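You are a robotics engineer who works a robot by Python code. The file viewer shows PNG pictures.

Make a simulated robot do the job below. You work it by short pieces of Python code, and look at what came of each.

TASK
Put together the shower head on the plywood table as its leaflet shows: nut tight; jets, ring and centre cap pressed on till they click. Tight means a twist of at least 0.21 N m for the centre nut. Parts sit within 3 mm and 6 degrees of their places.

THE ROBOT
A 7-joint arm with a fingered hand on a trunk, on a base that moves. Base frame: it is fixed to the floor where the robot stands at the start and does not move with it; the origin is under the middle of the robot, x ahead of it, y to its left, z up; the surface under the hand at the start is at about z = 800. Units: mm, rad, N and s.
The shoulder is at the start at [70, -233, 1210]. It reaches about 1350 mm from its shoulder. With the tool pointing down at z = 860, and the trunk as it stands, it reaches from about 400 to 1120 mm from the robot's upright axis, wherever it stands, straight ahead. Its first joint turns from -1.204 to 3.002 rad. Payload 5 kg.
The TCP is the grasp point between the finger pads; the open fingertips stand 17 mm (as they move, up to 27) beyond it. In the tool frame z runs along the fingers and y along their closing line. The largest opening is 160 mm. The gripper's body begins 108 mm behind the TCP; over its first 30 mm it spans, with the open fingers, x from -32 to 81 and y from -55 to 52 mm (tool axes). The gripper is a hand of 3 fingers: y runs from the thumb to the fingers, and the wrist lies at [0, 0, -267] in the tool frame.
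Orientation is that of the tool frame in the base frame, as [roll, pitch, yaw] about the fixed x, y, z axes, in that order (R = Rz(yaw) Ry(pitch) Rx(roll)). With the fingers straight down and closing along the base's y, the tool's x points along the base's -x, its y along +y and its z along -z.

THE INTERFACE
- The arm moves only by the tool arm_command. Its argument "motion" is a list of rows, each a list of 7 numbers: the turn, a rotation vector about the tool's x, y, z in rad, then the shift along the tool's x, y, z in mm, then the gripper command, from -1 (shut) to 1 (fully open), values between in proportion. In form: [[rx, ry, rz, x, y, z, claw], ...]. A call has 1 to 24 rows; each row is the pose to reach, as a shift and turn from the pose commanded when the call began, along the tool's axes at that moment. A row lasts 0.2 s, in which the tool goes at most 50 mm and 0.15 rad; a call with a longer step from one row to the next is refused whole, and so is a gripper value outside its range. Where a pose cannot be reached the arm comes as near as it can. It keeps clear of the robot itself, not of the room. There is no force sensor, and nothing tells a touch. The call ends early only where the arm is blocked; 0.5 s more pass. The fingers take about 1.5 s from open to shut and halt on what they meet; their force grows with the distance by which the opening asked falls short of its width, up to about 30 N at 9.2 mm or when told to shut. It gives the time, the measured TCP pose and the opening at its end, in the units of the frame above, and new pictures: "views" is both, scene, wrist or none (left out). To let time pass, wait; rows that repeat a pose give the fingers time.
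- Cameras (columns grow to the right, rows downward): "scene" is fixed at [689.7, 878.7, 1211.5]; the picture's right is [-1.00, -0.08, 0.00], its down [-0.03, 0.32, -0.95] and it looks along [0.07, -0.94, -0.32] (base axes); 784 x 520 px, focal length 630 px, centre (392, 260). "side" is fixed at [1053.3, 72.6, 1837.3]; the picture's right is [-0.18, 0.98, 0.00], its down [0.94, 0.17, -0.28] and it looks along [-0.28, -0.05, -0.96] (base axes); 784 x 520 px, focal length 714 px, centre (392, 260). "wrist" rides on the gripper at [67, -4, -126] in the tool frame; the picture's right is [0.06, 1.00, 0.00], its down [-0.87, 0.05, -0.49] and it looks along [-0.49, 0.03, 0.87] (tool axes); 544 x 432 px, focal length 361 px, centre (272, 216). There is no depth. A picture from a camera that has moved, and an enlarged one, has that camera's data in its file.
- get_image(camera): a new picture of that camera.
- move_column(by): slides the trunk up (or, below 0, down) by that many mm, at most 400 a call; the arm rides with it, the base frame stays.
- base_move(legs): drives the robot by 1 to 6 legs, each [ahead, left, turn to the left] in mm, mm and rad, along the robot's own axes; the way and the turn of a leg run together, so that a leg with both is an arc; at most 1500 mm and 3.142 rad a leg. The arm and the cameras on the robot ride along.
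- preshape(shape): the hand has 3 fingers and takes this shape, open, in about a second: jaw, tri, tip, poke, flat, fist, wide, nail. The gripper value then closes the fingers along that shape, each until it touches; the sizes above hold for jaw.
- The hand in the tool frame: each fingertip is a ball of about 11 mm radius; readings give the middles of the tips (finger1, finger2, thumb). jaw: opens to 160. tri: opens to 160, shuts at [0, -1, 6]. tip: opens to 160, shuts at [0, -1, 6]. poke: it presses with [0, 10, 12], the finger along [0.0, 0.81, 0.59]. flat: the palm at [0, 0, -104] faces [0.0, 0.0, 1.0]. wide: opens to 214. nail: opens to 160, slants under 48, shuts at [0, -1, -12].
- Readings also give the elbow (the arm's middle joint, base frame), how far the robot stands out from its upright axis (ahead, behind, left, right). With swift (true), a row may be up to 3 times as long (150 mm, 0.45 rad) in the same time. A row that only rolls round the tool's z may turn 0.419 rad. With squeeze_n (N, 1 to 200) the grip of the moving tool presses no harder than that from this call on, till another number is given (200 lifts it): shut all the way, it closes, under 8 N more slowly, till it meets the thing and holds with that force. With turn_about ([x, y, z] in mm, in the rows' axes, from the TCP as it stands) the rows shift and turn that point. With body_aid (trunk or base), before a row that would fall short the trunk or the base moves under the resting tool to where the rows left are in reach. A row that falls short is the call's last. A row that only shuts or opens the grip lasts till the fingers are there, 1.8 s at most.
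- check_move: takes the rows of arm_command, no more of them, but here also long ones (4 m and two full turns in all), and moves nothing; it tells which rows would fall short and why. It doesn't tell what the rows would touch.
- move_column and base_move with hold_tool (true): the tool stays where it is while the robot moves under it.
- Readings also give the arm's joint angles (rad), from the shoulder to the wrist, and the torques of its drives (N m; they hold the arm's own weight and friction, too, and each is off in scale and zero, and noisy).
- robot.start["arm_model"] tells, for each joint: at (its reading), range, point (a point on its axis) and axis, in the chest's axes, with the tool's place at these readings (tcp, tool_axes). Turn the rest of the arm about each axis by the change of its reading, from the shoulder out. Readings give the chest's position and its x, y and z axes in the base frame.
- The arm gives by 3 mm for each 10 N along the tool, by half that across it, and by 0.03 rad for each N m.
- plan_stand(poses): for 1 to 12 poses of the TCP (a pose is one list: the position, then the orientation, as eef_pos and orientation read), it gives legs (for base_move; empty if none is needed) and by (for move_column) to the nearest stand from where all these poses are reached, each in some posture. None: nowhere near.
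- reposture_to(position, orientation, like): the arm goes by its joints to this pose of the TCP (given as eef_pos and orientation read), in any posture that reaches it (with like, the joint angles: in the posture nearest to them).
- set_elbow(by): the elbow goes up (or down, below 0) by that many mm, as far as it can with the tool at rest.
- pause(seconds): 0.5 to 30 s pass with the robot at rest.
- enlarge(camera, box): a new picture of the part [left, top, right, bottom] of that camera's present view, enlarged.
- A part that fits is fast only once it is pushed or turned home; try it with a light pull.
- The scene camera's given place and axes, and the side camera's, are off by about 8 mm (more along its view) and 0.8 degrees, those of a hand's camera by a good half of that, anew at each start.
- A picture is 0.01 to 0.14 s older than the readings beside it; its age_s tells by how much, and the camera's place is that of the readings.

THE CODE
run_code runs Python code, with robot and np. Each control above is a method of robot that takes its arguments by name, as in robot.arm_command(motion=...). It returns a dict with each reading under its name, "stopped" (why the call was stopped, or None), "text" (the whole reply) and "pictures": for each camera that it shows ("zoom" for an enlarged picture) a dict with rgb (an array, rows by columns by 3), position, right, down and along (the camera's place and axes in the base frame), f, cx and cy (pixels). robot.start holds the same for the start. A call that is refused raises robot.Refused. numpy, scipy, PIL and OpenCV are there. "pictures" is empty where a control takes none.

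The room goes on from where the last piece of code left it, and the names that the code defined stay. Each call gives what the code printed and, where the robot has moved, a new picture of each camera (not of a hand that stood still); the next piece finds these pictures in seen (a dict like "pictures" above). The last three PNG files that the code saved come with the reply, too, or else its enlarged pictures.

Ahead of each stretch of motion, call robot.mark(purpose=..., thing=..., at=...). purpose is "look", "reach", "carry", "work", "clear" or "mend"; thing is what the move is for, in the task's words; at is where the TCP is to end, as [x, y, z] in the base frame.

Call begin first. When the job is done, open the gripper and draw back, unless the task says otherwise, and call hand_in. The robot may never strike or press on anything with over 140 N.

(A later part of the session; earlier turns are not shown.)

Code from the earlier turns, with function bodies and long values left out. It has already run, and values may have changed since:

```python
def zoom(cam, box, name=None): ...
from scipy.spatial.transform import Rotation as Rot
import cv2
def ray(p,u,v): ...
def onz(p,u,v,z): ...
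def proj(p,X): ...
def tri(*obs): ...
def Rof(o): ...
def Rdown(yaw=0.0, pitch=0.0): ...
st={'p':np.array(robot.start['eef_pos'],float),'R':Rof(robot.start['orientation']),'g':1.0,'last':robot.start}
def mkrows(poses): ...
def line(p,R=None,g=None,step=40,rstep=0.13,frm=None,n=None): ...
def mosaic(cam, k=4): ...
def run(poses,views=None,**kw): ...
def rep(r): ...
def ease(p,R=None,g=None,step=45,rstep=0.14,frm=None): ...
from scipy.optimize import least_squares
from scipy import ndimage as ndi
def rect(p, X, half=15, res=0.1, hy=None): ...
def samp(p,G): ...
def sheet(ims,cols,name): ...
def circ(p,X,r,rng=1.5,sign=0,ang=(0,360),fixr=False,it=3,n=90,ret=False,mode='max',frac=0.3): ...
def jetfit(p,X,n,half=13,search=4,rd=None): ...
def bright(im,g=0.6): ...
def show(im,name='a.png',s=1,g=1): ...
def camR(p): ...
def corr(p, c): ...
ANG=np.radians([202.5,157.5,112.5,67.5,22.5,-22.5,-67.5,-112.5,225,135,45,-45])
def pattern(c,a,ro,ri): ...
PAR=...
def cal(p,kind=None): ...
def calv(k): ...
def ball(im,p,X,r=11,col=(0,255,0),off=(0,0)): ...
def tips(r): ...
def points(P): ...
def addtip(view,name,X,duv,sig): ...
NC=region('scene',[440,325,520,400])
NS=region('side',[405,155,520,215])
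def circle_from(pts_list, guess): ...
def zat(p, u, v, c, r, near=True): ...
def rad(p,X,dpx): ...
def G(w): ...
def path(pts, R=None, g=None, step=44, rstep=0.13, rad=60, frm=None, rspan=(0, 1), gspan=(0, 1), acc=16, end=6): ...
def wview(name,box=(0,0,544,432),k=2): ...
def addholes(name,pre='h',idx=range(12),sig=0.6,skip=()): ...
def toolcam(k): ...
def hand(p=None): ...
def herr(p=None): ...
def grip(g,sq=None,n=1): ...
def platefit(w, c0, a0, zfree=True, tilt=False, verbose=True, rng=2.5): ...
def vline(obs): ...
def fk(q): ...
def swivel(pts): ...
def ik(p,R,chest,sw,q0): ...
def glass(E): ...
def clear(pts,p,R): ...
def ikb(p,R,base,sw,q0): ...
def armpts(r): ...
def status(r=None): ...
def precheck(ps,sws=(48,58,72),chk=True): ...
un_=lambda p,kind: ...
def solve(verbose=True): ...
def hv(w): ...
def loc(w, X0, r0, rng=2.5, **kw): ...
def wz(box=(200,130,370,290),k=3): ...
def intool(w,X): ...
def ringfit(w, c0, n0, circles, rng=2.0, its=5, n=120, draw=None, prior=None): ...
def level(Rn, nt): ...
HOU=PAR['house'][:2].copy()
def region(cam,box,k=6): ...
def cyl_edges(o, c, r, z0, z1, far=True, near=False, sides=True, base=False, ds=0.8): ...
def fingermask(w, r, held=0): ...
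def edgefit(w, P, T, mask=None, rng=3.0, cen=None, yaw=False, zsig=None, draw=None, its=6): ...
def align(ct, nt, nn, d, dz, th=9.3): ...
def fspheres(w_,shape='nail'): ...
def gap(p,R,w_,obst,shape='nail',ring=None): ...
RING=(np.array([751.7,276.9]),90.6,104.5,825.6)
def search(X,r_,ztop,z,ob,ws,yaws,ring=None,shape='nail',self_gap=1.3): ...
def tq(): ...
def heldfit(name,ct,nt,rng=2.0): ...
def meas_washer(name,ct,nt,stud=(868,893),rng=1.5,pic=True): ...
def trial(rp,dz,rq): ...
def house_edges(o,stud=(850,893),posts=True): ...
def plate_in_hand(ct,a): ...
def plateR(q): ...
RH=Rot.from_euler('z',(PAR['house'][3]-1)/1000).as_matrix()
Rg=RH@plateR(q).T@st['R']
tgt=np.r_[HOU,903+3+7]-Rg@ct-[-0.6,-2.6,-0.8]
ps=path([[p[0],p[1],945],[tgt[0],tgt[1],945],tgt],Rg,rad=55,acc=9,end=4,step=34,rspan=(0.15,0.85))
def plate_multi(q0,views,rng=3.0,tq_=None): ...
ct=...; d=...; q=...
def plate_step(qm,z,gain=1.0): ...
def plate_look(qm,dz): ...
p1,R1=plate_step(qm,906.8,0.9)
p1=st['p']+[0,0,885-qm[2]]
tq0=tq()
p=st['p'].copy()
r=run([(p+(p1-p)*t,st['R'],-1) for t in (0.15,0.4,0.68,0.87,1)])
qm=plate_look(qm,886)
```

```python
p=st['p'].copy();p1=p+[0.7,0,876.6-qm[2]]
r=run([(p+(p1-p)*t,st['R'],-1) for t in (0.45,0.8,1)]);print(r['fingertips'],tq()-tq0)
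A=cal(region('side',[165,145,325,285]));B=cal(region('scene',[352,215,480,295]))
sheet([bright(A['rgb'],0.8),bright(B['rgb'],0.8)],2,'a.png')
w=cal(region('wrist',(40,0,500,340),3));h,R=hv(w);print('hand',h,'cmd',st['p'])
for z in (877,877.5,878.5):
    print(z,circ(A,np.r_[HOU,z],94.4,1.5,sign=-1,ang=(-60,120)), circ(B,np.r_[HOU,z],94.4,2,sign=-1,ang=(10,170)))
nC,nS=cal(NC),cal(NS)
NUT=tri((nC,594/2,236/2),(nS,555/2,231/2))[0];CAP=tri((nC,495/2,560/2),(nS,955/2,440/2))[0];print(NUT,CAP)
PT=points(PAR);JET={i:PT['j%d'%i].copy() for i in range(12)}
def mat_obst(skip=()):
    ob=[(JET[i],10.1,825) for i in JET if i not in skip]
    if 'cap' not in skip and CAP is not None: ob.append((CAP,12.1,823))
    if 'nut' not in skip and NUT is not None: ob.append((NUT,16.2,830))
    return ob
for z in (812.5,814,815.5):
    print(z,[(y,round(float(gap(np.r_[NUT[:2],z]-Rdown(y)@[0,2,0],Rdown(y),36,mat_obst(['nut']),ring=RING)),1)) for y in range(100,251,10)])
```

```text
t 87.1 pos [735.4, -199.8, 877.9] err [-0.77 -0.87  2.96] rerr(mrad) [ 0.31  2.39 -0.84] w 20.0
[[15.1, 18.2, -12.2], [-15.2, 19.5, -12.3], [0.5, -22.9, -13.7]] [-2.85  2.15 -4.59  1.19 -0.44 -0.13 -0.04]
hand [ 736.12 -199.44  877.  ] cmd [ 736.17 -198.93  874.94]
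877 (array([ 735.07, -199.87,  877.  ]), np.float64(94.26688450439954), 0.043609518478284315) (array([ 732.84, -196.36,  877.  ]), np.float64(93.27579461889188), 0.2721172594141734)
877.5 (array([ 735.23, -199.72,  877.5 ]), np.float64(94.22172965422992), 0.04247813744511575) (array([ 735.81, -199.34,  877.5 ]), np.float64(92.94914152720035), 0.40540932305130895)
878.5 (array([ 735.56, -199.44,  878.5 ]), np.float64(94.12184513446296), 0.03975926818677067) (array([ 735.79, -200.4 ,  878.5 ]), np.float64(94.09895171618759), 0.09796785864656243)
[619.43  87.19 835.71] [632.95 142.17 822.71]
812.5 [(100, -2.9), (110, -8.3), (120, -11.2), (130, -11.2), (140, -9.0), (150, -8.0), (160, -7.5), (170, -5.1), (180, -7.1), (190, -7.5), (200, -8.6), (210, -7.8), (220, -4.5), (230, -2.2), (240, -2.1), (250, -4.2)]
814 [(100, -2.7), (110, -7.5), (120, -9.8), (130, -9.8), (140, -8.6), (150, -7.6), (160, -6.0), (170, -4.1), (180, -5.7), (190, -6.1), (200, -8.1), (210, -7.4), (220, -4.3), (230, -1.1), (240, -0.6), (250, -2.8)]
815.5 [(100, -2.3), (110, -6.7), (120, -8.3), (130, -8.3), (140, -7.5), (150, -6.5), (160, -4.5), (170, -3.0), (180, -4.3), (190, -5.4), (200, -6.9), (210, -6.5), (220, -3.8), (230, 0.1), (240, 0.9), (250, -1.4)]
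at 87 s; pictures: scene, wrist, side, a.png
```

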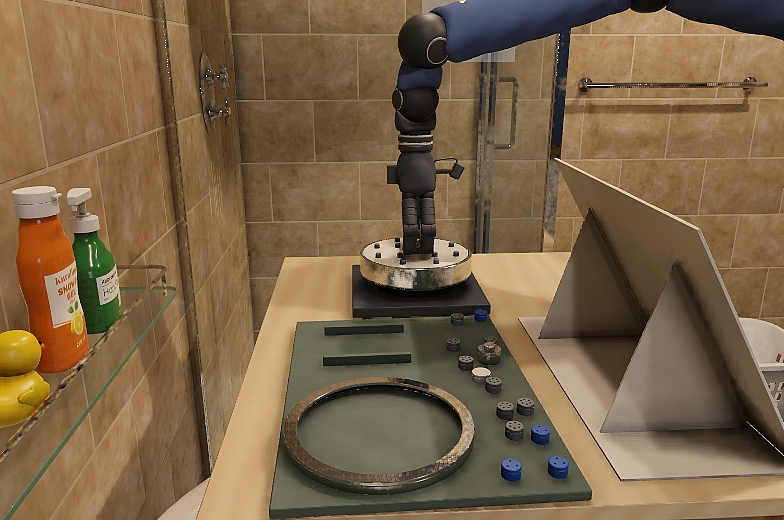

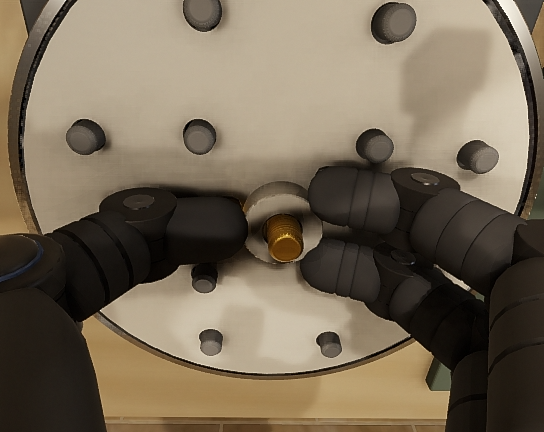

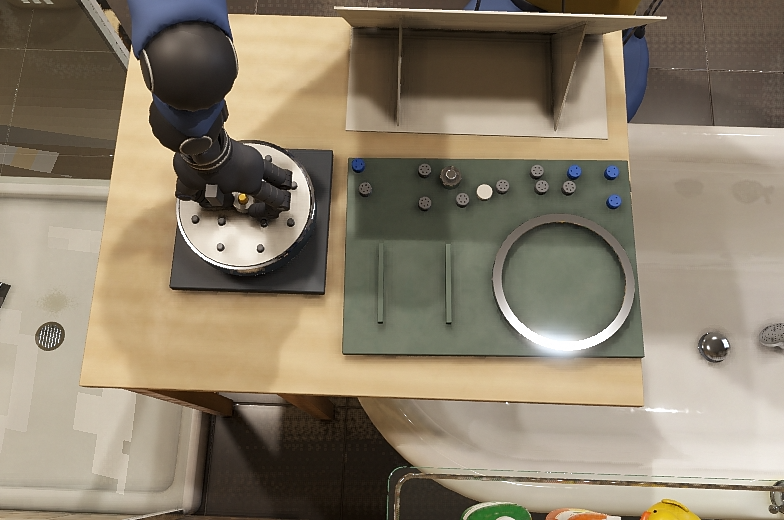

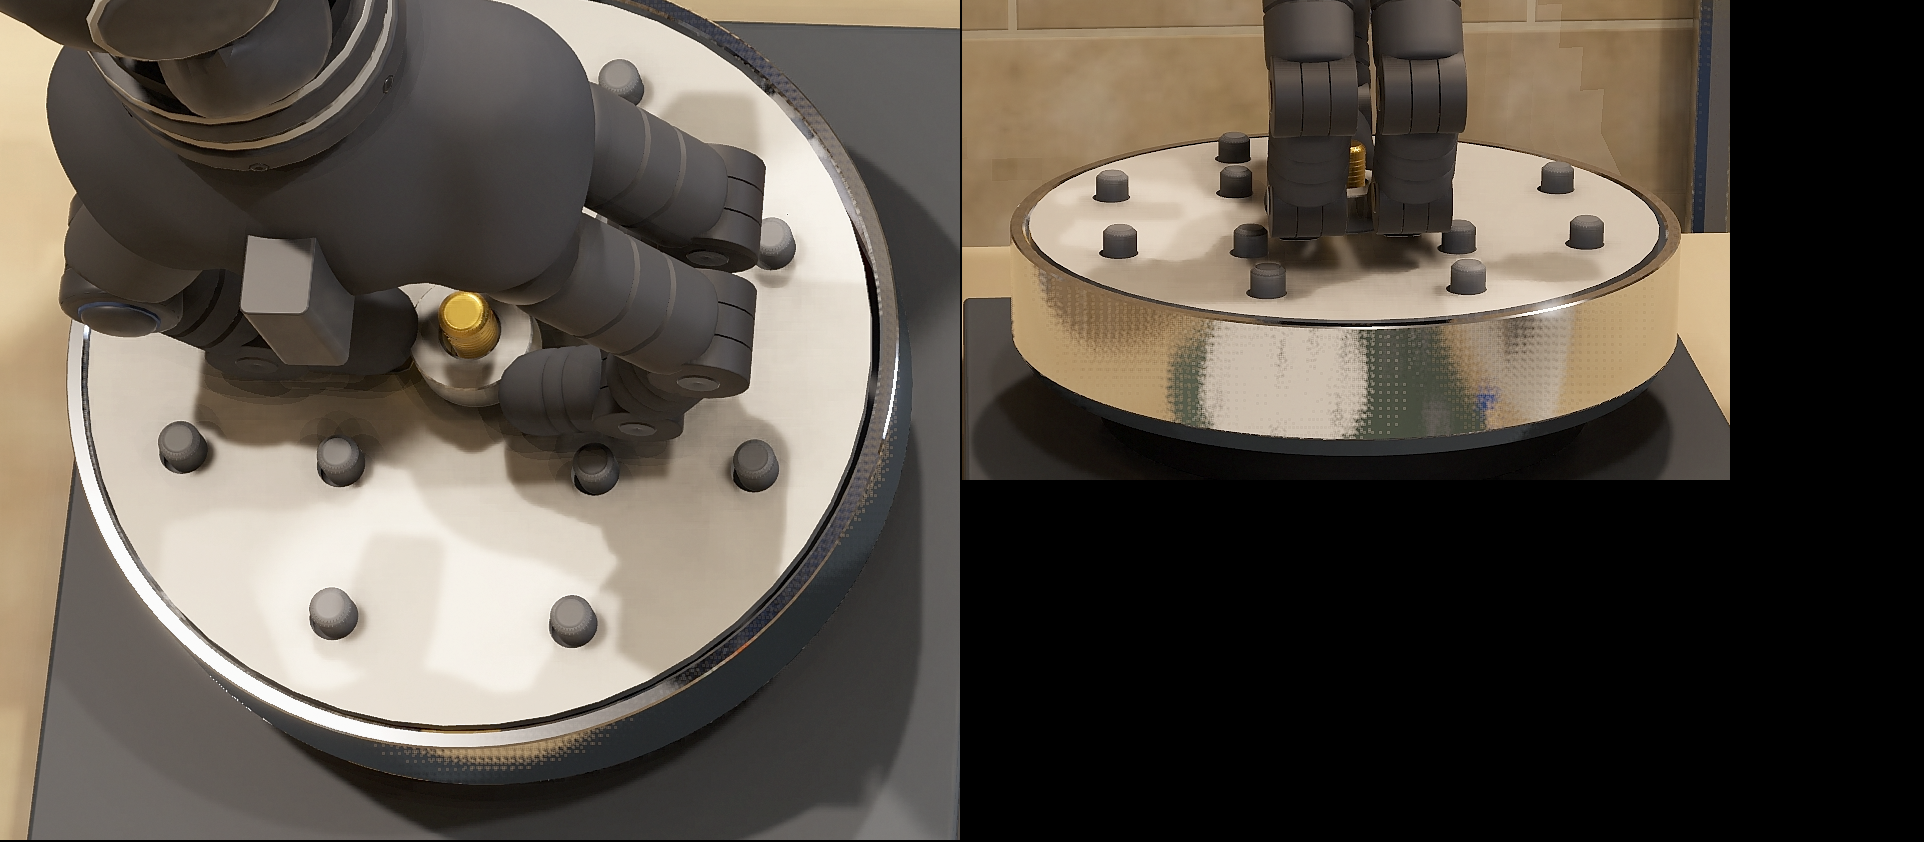

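```python
def ontool(w,u,v,x):
    h,R=hv(w);o,d=ray(w,u,v);o=R.T@(o-h);d=R.T@d;return o+d*(x-o[0])/d[0]
w2=calv('W2');w5=calv('W5')
print('tri w45: thumb DIP',ontool(w2,460,598,13.5),'f1 DIP',ontool(w2,1312,515,27),'f2 DIP',ontool(w2,1245,743,-3),'thumb PIP',ontool(w2,28*3,254*3,15),'f1 PIP',ontool(w2,535*3,236*3,29))
print('nail w48: thumb DIP',ontool(w5,(101-110)*4,(201-100)*4,13.5),'f1 DIP',ontool(w5,(471-110)*4,(185-100)*4,27),'f2',ontool(w5,(443-110)*4,(263-100)*4,-3))
w3=calv('W3')
print('tri w21: thumb DIP',ontool(w3,180*2,201*2,13.5),'f1 DIP',ontool(w3,397*2,166*2,27),'thumb PIP',ontool(w3,48*2,250*2,15),'f1 PIP',ontool(w3,508*2,229*2,29))
print('nail w20: thumb DIP',ontool(w,(139-40)*3,202*3,13.5),'f1 DIP',ontool(w,(426-40)*3,179*3,27),'thumb PIP',ontool(w,(0-40)*3,252*3,15))
```

```text
tri w45: thumb DIP [ 13.5  -42.25 -19.44] f1 DIP [ 27.    50.98 -13.97] f2 DIP [ -3.    51.03 -14.72] thumb PIP [ 15.   -62.24 -54.19] f1 PIP [ 29.    56.2  -55.93]
nail w48: thumb DIP [ 13.5  -58.01 -22.62] f1 DIP [ 27.    57.67 -23.59] f2 [ -3.    57.93 -23.48]
tri w21: thumb DIP [ 13.5  -33.47 -19.55] f1 DIP [ 27.    38.37 -10.95] thumb PIP [ 15.   -58.55 -52.16] f1 PIP [ 29.    51.39 -53.39]
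nail w20: thumb DIP [ 13.5  -46.16 -21.84] f1 DIP [ 27.    44.59 -20.91] thumb PIP [ 15.   -69.05 -53.99]
at 87 s; pictures: none, as the robot has not moved
```

```python
from functools import lru_cache
@lru_cache(None)
def fspheres(w_,shape='nail'):
    S_=[]
    for x,s,r0,dy in ((15,1,10.2,10.3),(-15,1,10.2,10.3),(0,-1,11.2,11.3)):
        y=s*(w_/2+dy)
        if shape=='nail': t_=np.array([x,y,-12.2 if s>0 else -12.9]);k1=t_+[0,s*(25 if s>0 else 23.5),-9];k2=k1+[0,s*23,-34]
        else: t_=np.array([x,y,6. if s>0 else 5.]);k1=t_+([0,20,-17.5] if s>0 else [0,-12,-24]);k2=k1+([0,15,-42] if s>0 else [0,-25,-33])
        for t in np.linspace(0,1,5): S_.append([*(t_+(k1-t_)*t),r0+0.6*t])
        for dx in (-4,4): S_.append([*(k1+[dx,0,0]),r0+0.8])
        for t in np.linspace(0.3,1,4): S_.append([*(k1+(k2-k1)*t),r0+2.5])
        for dx in (-4,4): S_.append([*(t_+[dx,-s*2 if shape=='nail' else s*2,8.5]),2.5])
    return np.array(S_)
def scan(X,z,w_,dy,ob,shape,ring=RING,yaws=range(-130,240,5)):
    return np.array([gap(np.r_[X[:2],z]-Rdown(y)@[0,dy,0],Rdown(y),w_,ob,shape,ring) for y in yaws])
YA=np.arange(-130,240,5)
def spans(g,th):
    o=[];i=0
    while i<len(g):
        if g[i]>=th:
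            j=i
            while j+1<len(g) and g[j+1]>=th: j+=1
            o.append('%d..%d(%.0f@%d)'%(YA[i],YA[j],g[i:j+1].max(),YA[i+g[i:j+1].argmax()]));i=j
        i+=1
    return ' '.join(o)
for sh,z0 in (('nail',810.2),('tri',828.5)):
    print(sh,'nut',spans(scan(NUT,z0+3,34,1.5,mat_obst(['nut']),sh),1.5))
    for i in (0,9,10,11): print(sh,'blue',i,spans(scan(JET[i],z0,21,2,mat_obst(['nut',i]),sh),2))
    for i in range(1,9): print(sh,'grey',i,spans(scan(JET[i],z0,21,2,mat_obst(['nut',0,9,10,11,i]),sh),2))
    PP=pattern(PAR['house'][:3],PAR['house'][3],*PAR['rad']);zp=z0-811.5+878
    for i in (8,0,1):
        ob=[(HOU,16.2,908),(HOU,8,914)]+[(PP[k],10.1,891.5) if (k>=8 or i<8) else (PP[k],5,886.3) for k in range(12) if k!=i]
        print(sh,'pin',i,np.degrees(ANG[i]).round(0)+8.5,spans(scan(PP[i],zp,19,3,ob,sh,None),2))
```

```text
nail nut 30..30(4@30) 80..90(5@85)
nail blue 0 -130..-130(3@-130) 0..80(19@45) 150..230(19@190)
nail blue 9 135..145(5@140)
nail blue 10 -25..-20(4@-20) 40..65(11@55) 135..145(6@140)
nail blue 11 -45..25(9@15) 155..185(8@170)
nail grey 1 -130..235(61@110)
nail grey 2 -130..-130(5@-130) -30..70(25@40) 130..230(23@190)
nail grey 3 -130..-110(11@-125) -50..-30(11@-40) 150..165(9@160) 225..235(11@235)
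nail grey 4 -105..-50(13@-75) 115..150(9@140)
nail grey 5 -60..-35(8@-45) 85..115(8@100)
nail grey 6 
nail grey 7 
nail grey 8 45..45(3@45)
nail pin 8 233.5 
nail pin 0 210.5 145..160(3@145)
nail pin 1 166.5 40..50(3@50)
tri nut -125..-120(4@-120) 25..90(9@75) 235..235(3@235)
tri blue 0 -130..-130(3@-130) 0..85(19@45) 150..230(19@190)
tri blue 9 -10..25(8@10) 135..170(7@145)
tri blue 10 -130..-130(2@-130) -85..-75(4@-80) -30..85(18@45) 115..230(10@140)
tri blue 11 -130..-95(6@-115) -65..50(22@0) 95..105(4@100) 150..235(12@180)
tri grey 1 -130..235(61@115)
tri grey 2 -130..235(28@35)
tri grey 3 -130..235(19@-125)
tri grey 4 -105..-50(13@-75) 115..165(13@140)
tri grey 5 -60..-30(8@-45) 85..115(8@100)
tri grey 6 25..55(8@40) 170..200(6@180)
tri grey 7 -130..-125(5@-130) 220..235(5@230)
tri grey 8 -105..-25(6@-30) 40..125(11@60)
tri pin 8 233.5 80..95(5@90) 195..205(4@200)
tri pin 0 210.5 -10..55(8@10) 135..200(14@160)
tri pin 1 166.5 0..65(14@35) 140..205(8@190)
at 87 s; pictures: none, as the robot has not moved
```

```python
robot.mark(purpose='clear',thing='face plate',at=[725,-170,945])
r=run([(st['p']+[0,0,1.5],st['R'],-1),(st['p']+[0,0,1.5],st['R'],G(35))])
p=st['p'].copy()
r=run(path([[p[0],p[1],925],[725,-165,950]],Rdown(15),G(60),rad=25,acc=14,end=12,rspan=(0.45,1),gspan=(0.5,1)))
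robot.mark(purpose='reach',thing='centre nut',at=[NUT[0],NUT[1],830])
r=robot.preshape(shape='tri');st['g']=1.0;st['last']=r
Rg=Rdown(75);tg=np.r_[NUT[:2],866]+Rg@[0,-2,0]
ps=path([[tg[0],tg[1],940],tg],Rg,G(38),rad=70,acc=14,end=5,rspan=(0,0.85),gspan=(0,0.6))
if precheck(ps):
    r=run(ps);status();print(r['fingertips'])
    w=cal(region('wrist',(130,40,420,270),4));h,R=hv(w);print('picture hand - cmd',h-st['p'])
    A=cal(region('side',[165,145,325,285]));B=cal(region('scene',[352,215,480,295]))
    sheet([bright(A['rgb'],0.8),bright(B['rgb'],0.8)],2,'b.png');show(w,'a.png',1,0.6)
```

```text
t 88.6 pos [734.9, -199.6, 878.3] err [-1.27 -0.67  1.86] rerr(mrad) [-0.53  1.25 -1.83] w 36.2
t 90.1 pos [725.3, -164.6, 949.8] err [ 0.3  0.4 -0.2] rerr(mrad) [ 0.83 -0.81  1.79] w 57.3
13 rows; min clear glass/board [[175.0, 69.0], [149.0, 69.0], [122.0, 69.0]] every row is in reach
t 94.1 pos [622.1, 85.8, 866.1] err [ 0.74 -0.88  0.1 ] rerr(mrad) [-5.64  2.13 -1.41] w 37.2
swivel 62 elbow [397.7, -237.1, 1396.2] clear glass 184 board 74 q [1.955, 0.375, -2.068, 1.892, -1.138, 0.227, -0.075]
[[14.9, 27.5, 6.2], [-15.2, 29.2, 6.6], [-0.2, -30.7, 4.7]]
picture hand - cmd [-1.17 -0.48 -0.65]
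at 94 s; pictures: scene, wrist, side, b.png, a.png
```

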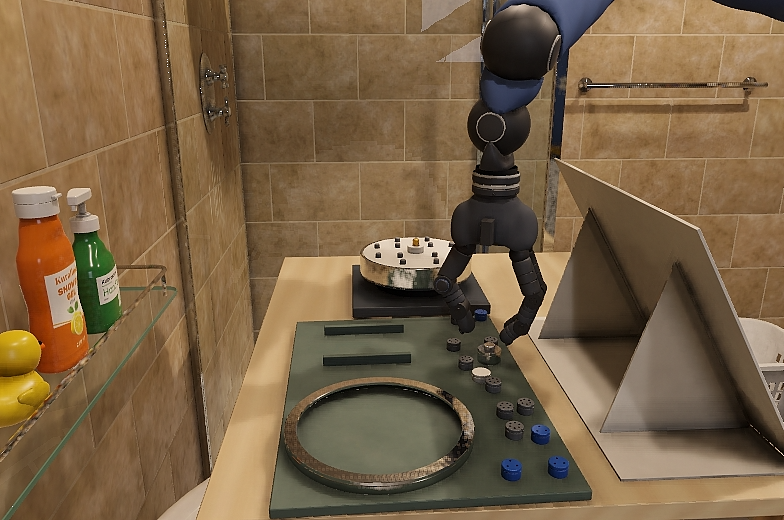

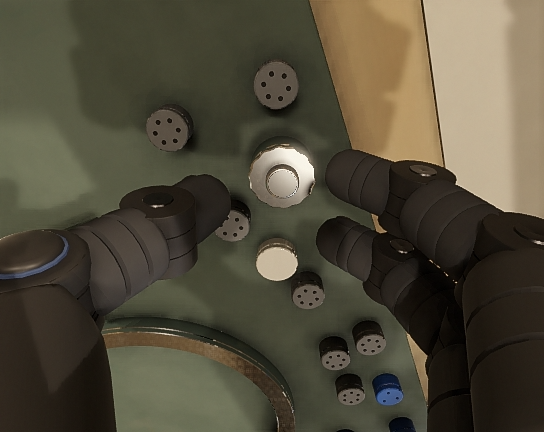

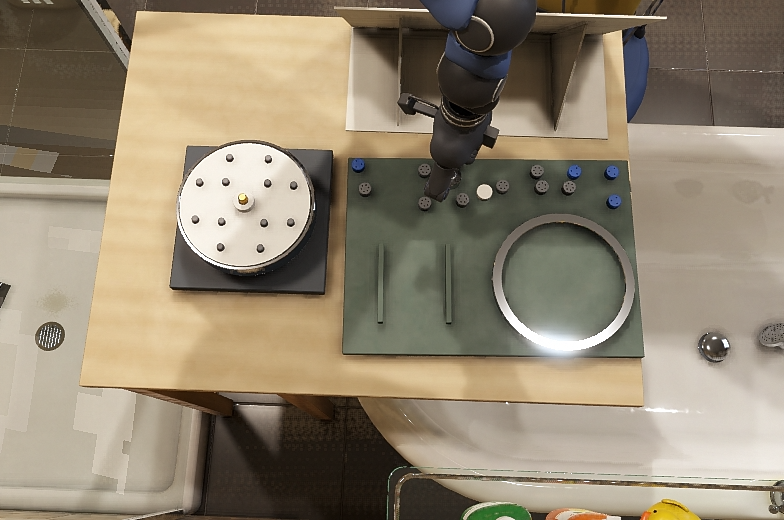

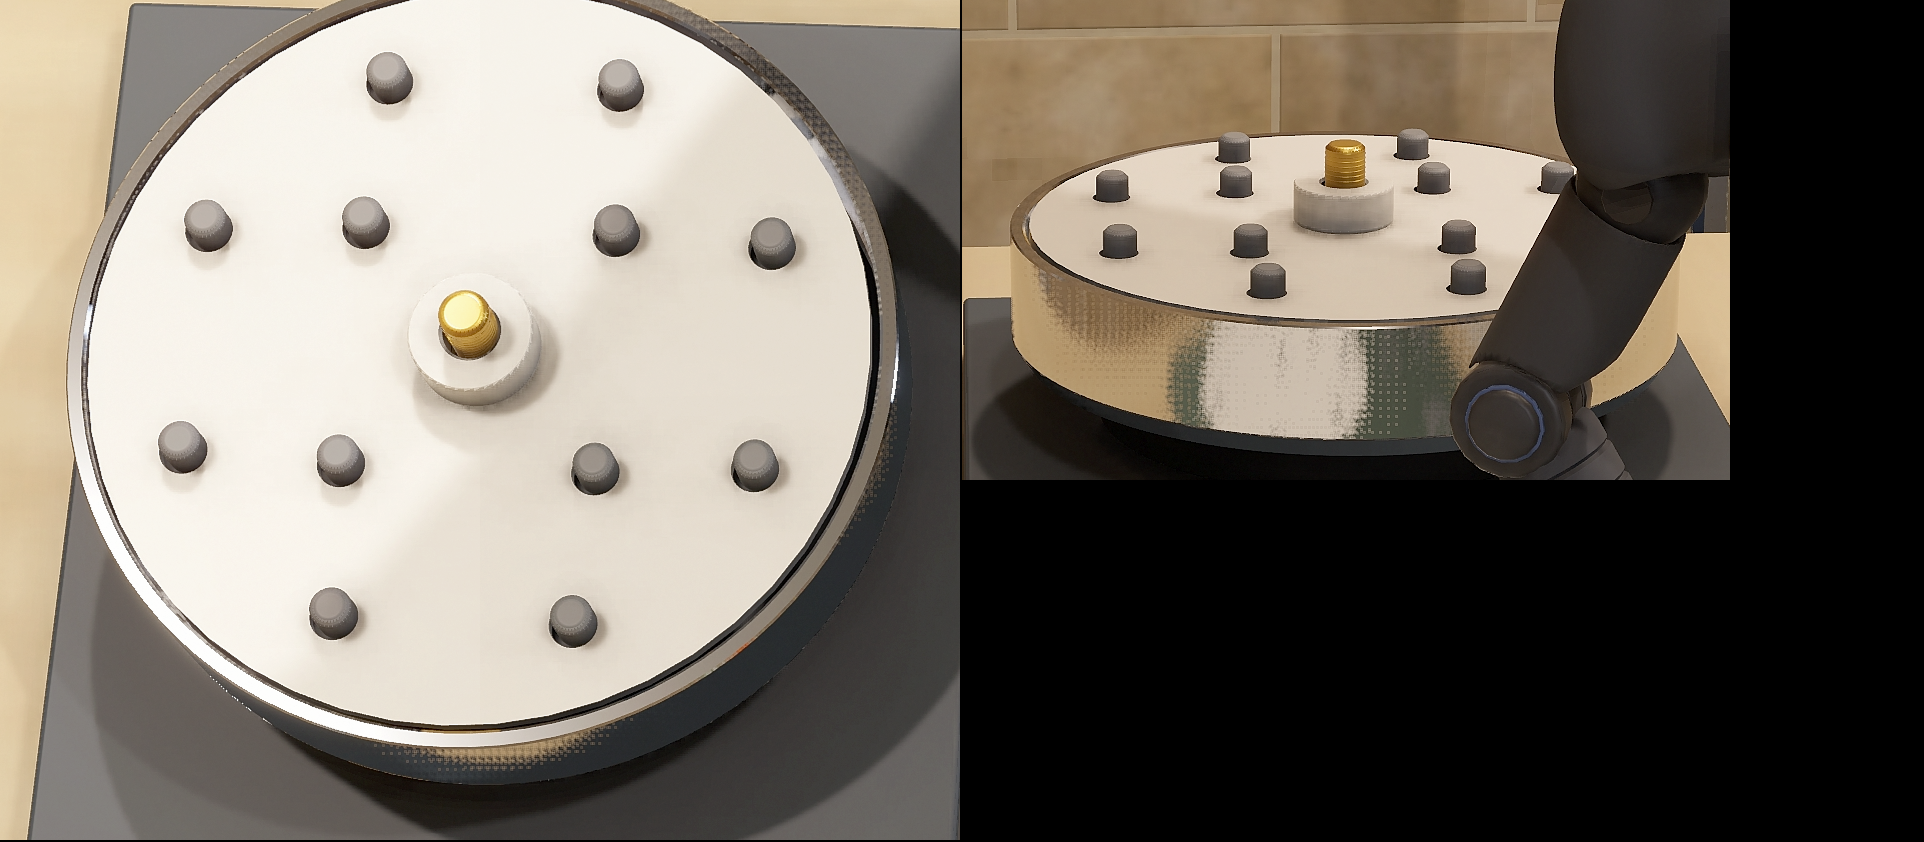

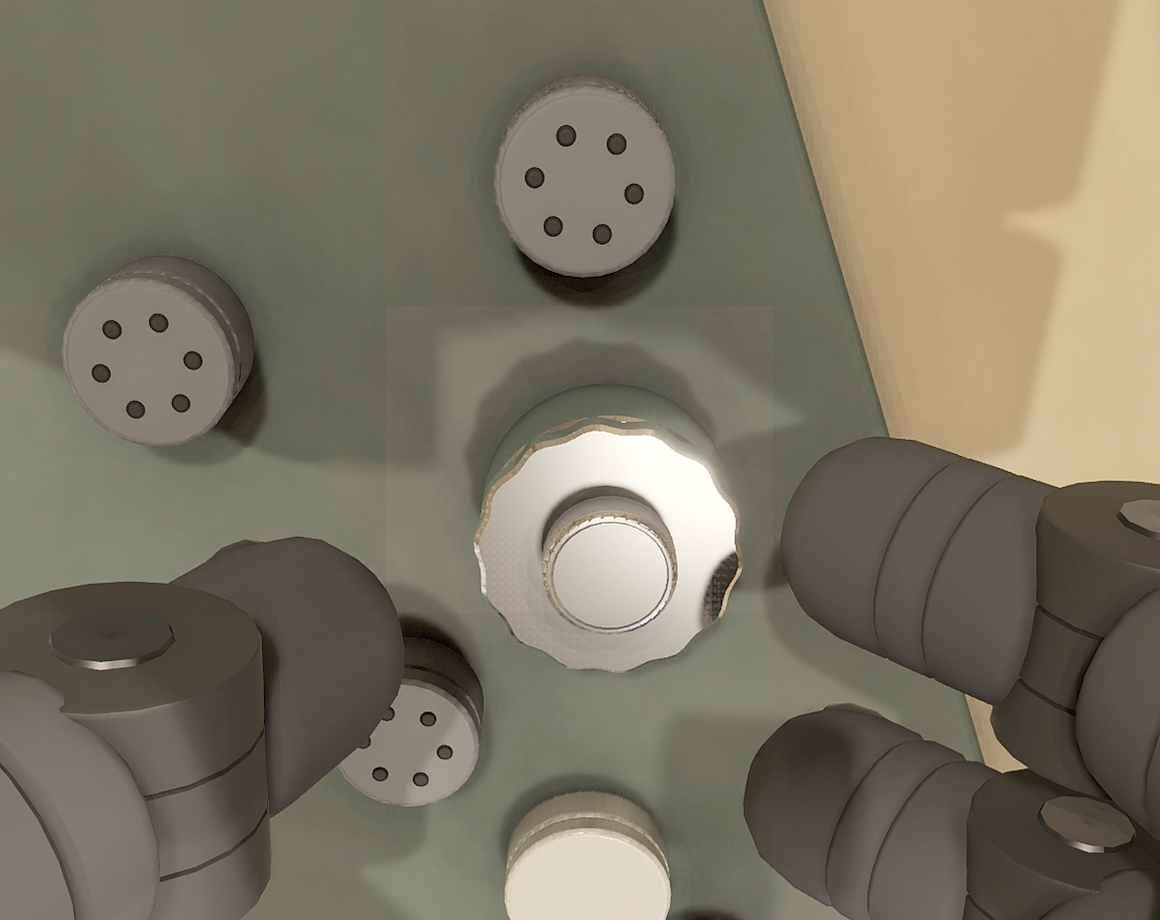

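```python
def jetdots(w,X,n,search=3.2):
    # centre, dot radius and phase of a level jet top
    res=0.1;half=13;im=rect(w,X,half,res).astype(float).sum(-1);Lg=np.log(im+20);D=ndi.gaussian_filter(Lg,16)-ndi.gaussian_filter(Lg,6)
    g=np.arange(-search,search+.01,0.3)/res;best=None;c=half/res
    for ph in np.arange(0,2*np.pi/n,0.06):
        a=ph+np.arange(n)*2*np.pi/n
        xx,yy=np.broadcast_arrays(c+g[:,None,None]+55*np.cos(a),c+g[None,:,None]+55*np.sin(a))
        v=ndi.map_coordinates(D,[xx,yy],order=1);s=v.min(-1)+0.3*v.mean(-1);i,j=np.unravel_index(s.argmax(),s.shape)
        if best is None or s[i,j]>best[0]: best=(s[i,j],g[i]*res,g[j]*res,ph)
    a=best[3]+np.arange(n)*2*np.pi/n
    P=np.array([circ(w,X+[best[1]+5.5*np.cos(t),best[2]+5.5*np.sin(t),0],1.1,0.7,sign=1,mode='outer',frac=0.5,n=24)[0] for t in a])
    C_=P.mean(0);return C_,np.linalg.norm(P-C_,axis=1).mean(),best[3],best[0]
obs=[]
for i in (2,3):
    C_,rd,ph,s=jetdots(w,JET[i],6);print(i,C_-JET[i],rd,s);obs.append((JET[i],proj(w,C_)))
x=least_squares(lambda x:np.concatenate([proj(w,X+x)-u for X,u in obs]),np.zeros(3)).x;print('shift',x)
for i in (2,3):
    C_,rd,ph,s=jetdots(w,JET[i]+x,6);print('dot radius',rd,'top',circ(w,C_,9.3,0.5)[1:], 'far edge',circ(w,C_-[0,0,0.7],10,0.4,ang=(30,150))[1:])
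c=circ(w,NUT+x,6.9,0.5);print('boss flat',c[0]-x-NUT,c[1:]);c=circ(w,NUT+x-[0,0,0.8],8,0.5,ang=(0,150));print('boss',c[0]-x-NUT,c[1:])
c=circ(w,np.r_[(NUT+x)[:2],812.1+x[2]],15.9,0.8,ang=(195,315),fixr=False);print('base',c[0]-x-NUT,c[1:])
d=intool(w,NUT+x);print('nut in tool',d,'true hand - cmd',h-x-st['p'])
```

```text
2 [-1.7  -0.26  0.  ] 5.538623453972783 0.881541950565393
3 [-1.3  -0.24  0.  ] 5.538398727949899 0.8773997900972501
shift [-1.73 -0.48  1.22]
dot radius 5.498697058760506 top (np.float64(9.85695321643039), 0.03571674772024913) far edge (np.float64(9.94287183910557), 0.003383727396321312)
dot radius 5.498200291705506 top (np.float64(9.556140176001307), 0.14485278288709402) far edge (np.float64(10.809222696491194), 0.0995272583280844)
boss flat [0.01 0.01 0.  ] (np.float64(6.655632817430162), 0.04131271701248229)
boss [-0.03 -0.38 -0.8 ] (np.float64(7.734816087791342), 0.22668650294052028)
base [  0.13  -0.4  -23.61] (np.float64(15.578705114323437), 0.039326290454631874)
nut in tool [ 0.01  2.54 28.43] true hand - cmd [ 0.56 -0.   -1.87]
at 94 s; pictures: none, as the robot has not moved
```

```python
tq0=tq()
p=st['p']+st['R']@(d-[0,2.4,-6.0])
r=run(path([p],acc=12,end=3));print(r['fingertips'],tq()-tq0)
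def shut(sq,wmax):
    r=grip(-1,sq)
    if r['grip_width']>wmax: r=grip(-1,sq,2)
    return r
NC_=[(6.66,0,0,'max',(-180,180)),(15.6,23.6,0,'max',(-55,55))]
w=wz((215,150,350,290),4);h,R=hv(w);X,e=loc(w,h+R@[0,2.4,-6],6.66,1.2);print('nut in tool',intool(w,X),e)
r=shut(18,25.5);print(r['fingertips'],tq()-tq0)
w=wz((215,150,350,290),4);h,R=hv(w);X,e=loc(w,h+R@[0,2.4,-6],6.66,1.2);print('nut in tool',intool(w,X),e);wn0=w;Xn0=X
show(w,'a.png',1.5,0.6)
```

```text
t 95.2 pos [618.7, 85.1, 832.5] err [-2.53 -1.61  0.93] rerr(mrad) [-3.71  1.62 -4.41] w 37.7
[[15.2, 30.1, 5.6], [-15.2, 29.3, 6.5], [-0.2, -30.7, 4.7]] [-0.05  0.29 -0.41  0.1  -0.17  0.1  -0.11]
nut in tool [  5.91  -0.39 -14.95] 0.08398419883543085
t 96.5 pos [618.7, 85.2, 832.5] err [-2.53 -1.51  0.93] rerr(mrad) [-3.71  1.62 -4.41] w 23.5
[[15.5, 19.1, 6.5], [-14.6, 20.4, 6.0], [-0.4, -25.7, 3.8]] [-0.18 -1.48 -0.24  0.1  -0.13 -0.11 -0.16]
nut in tool [  5.84  -0.36 -14.95] 0.08188635852202708
at 97 s; pictures: scene, wrist, side, a.png
```

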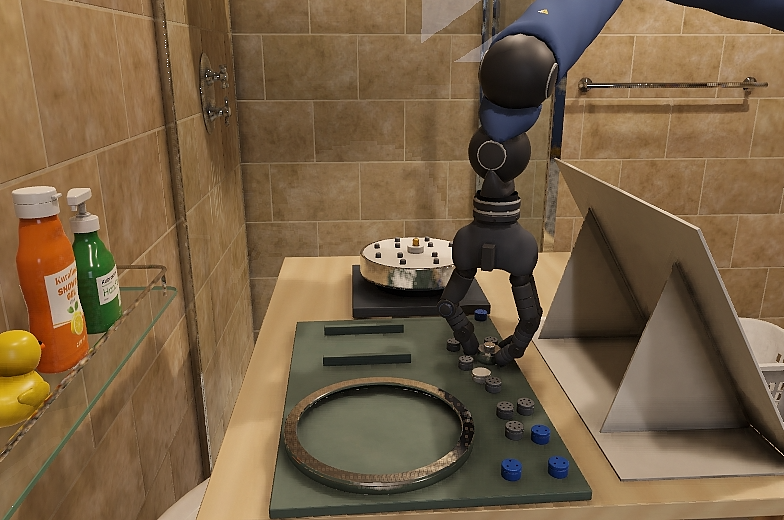

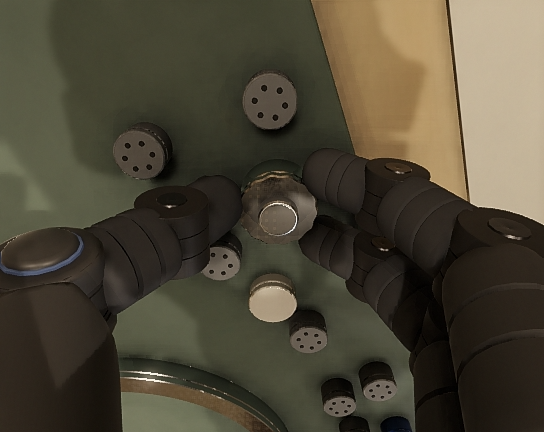

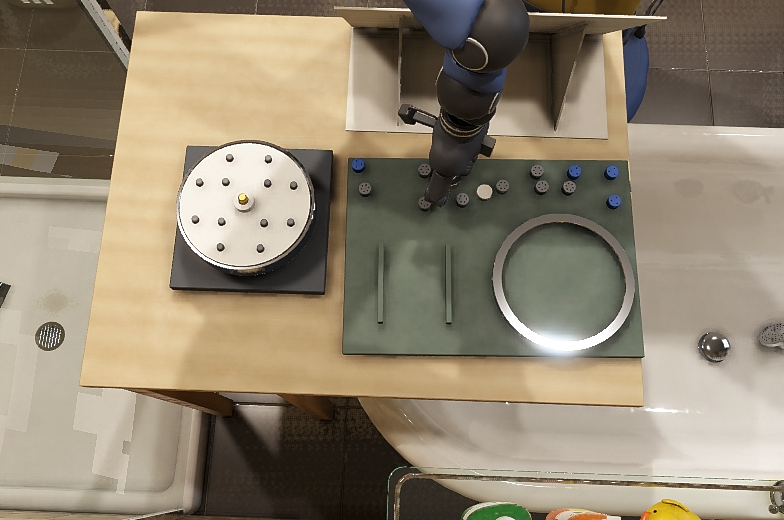

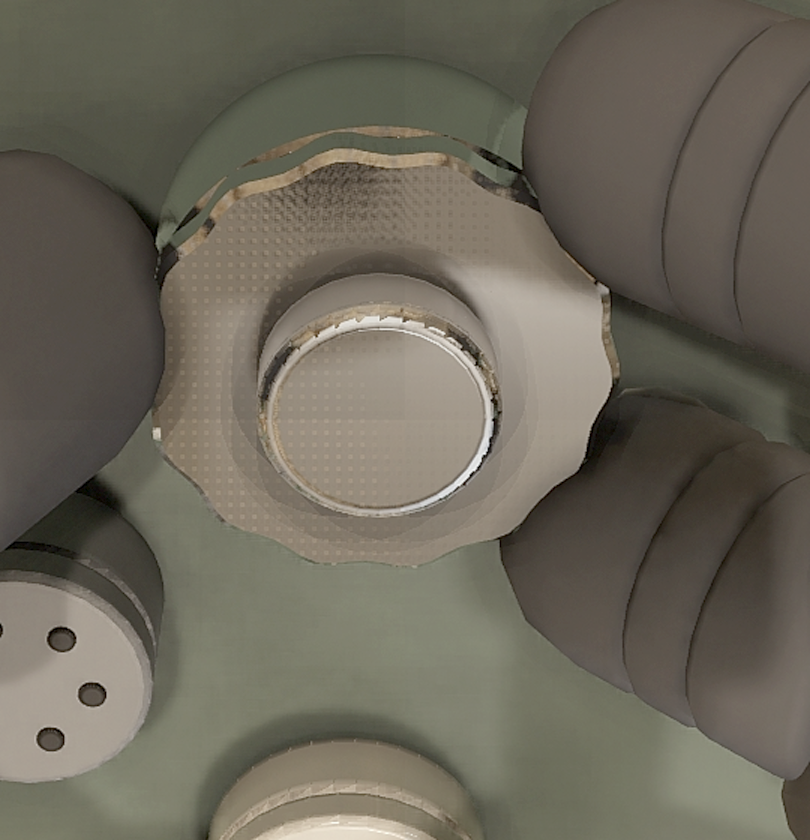

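```python
w=cal(region('wrist',(100,50,370,300),5));h,R=hv(w);obs=[]
for i in (2,3):
    C_,rd,ph,s=jetdots(w,JET[i],6);obs.append((JET[i],proj(w,C_)))
x=least_squares(lambda x:np.concatenate([proj(w,X+x)-u for X,u in obs]),np.zeros(3)).x;print('shift',x)
X=NUT+x;print('nut in tool',intool(w,X),'true hand - cmd',h-x-st['p'])
def radial(w,c,nn,dz,ang,r0,r1):
    a=w['position']-c;a=a-nn*(a@nn);a/=np.linalg.norm(a);b=np.cross(nn,a);th=np.radians(np.linspace(*ang,60));rr=np.arange(r0,r1,0.04)
    Gp=c-nn*dz+(np.cos(th)[:,None,None]*a+np.sin(th)[:,None,None]*b)*rr[None,:,None]
    s=np.linalg.norm(ndi.gaussian_filter1d(np.log(samp(w,Gp)+15),2,axis=1,order=1,mode='nearest'),axis=-1).mean(0)
    return [(round(float(rr[i]),2),round(float(s[i]*100),1)) for i in range(1,len(s)-1) if s[i]>s[i-1] and s[i]>=s[i+1] and s[i]>0.3*s.max()]
up=np.array([0,0,1.])
for dz,ang,a,b in ((0,(-180,180),6,8.5),(1.0,(100,260),7,9),(1.0,(-70,70),7,9),(5.5,(-70,70),7,9),(23.6,(-50,50),14.5,17)): print(dz,ang,radial(w,X,up,dz,ang,a,b))
im=bright(w['rgb'],0.6).copy()
for r0,dz in ((6.66,0),(7.9,1.0),(7.9,5.5),(15.6,23.6),(16,5.9)):
    th=np.linspace(0,6.28,70)
    for u in proj(w,X-[0,0,dz]+r0*np.stack([np.cos(th),np.sin(th),0*th],1))-0.5: cv2.circle(im,tuple(np.round(u*16).astype(int)),14,(0,255,0),-1,cv2.LINE_AA,4)
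show(im[500:1050,630:1150],'a.png',2)
```

```text
shift [-1.66 -0.03  2.12]
nut in tool [-0.21  0.16 -4.34] true hand - cmd [-1.71  0.22 -0.21]
0 (-180, 180) [(6.8, 8.0), (7.4, 15.8), (7.76, 10.3)]
1.0 (100, 260) [(7.48, 11.2), (7.68, 15.2), (7.96, 12.0), (8.32, 8.9)]
1.0 (-70, 70) [(7.04, 9.6), (7.36, 6.9), (7.72, 8.8), (8.68, 3.0), (8.84, 3.0)]
5.5 (-70, 70) [(7.68, 16.9), (8.08, 5.4)]
23.6 (-50, 50) [(14.94, 1.0), (15.74, 3.0), (15.94, 2.2)]
at 97 s; pictures: a.png
```

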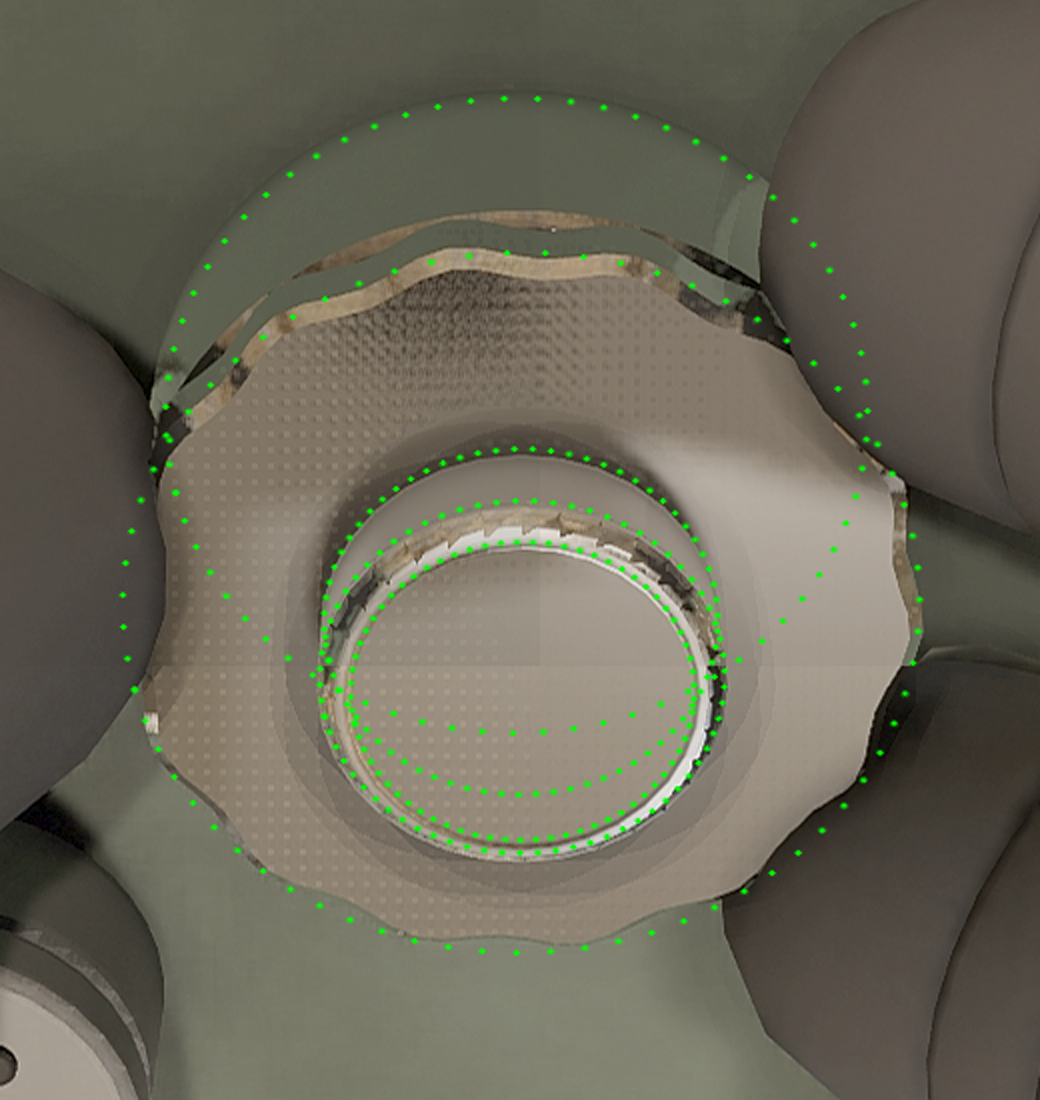

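```python
NCI=[(6.7,0,0,'inner',(-180,180)),(7.85,0.7,0,'outer',(100,260)),(7.7,5.5,0,'max',(-70,70)),(15.85,23.6,0,'outer',(-45,45)),(15.75,5.9,0,'max',(140,235))]
def nutfit(w,ct,nt,draw=None,rng=0.8):
    h,R=hv(w);c,nn,e=ringfit(w,h+R@ct,R@nt,NCI,rng=rng,its=5,draw=draw);print('nut in tool',R.T@(c-h),R.T@nn*100,round(e,3));return c,nn,R.T@(c-h),R.T@nn
ct,nt=intool(w,X),np.array([0,0,-1.]);_=nutfit(w,ct,nt)
Rg=Rdown(198);tgt=np.r_[HOU,903+24.2+7]-Rg@ct-[-0.3,-2.0,-0.5]
p=st['p'].copy()
ps=path([[p[0],p[1],965],[tgt[0],tgt[1],965],tgt],Rg,rad=60,acc=10,end=4,step=36,rspan=(0.14,0.93),rstep=0.145)
robot.mark(purpose='carry',thing='centre nut',at=tgt.tolist())
if precheck(ps):
    r=run(ps);status();print(r['fingertips'],tq())
    w=cal(region('wrist',(70,0,470,330),4));im=bright(w['rgb'],0.7).copy()
    c,nn,ct,nt=nutfit(w,ct,nt,im)
    B=cal(region('scene',[370,200,465,275],6));show(B,'b.png',1.5,0.7);show(im,'a.png',0.8)
```

```text
nut in tool [ 1.25  0.04 -7.71] [ -7.53   2.18 -99.69] 0.095
22 rows; min clear glass/board [[164.0, 50.0], [140.0, 50.0], [117.0, 50.0]] every row is in reach
t 101.3 pos [738.4, -197.3, 929.2] err [ 2.65 -0.83 -1.16] rerr(mrad) [-4.04  0.79  1.84] w 22.9
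swivel 53 elbow [332.4, -297.4, 1434.9] clear glass 149 board 187 q [2.08, 0.506, -2.334, 1.475, -1.117, 0.476, -2.791]
[[15.1, 18.3, 6.1], [-15.7, 19.3, 6.2], [0.1, -25.3, 3.8]] [ 41.67 -10.05  18.22  -8.42   0.17   0.66   0.48]
nut in tool [-0.38  0.38 -4.87] [   0.31    0.53 -100.  ] 0.111
at 101 s; pictures: scene, wrist, side, b.png, a.png
```

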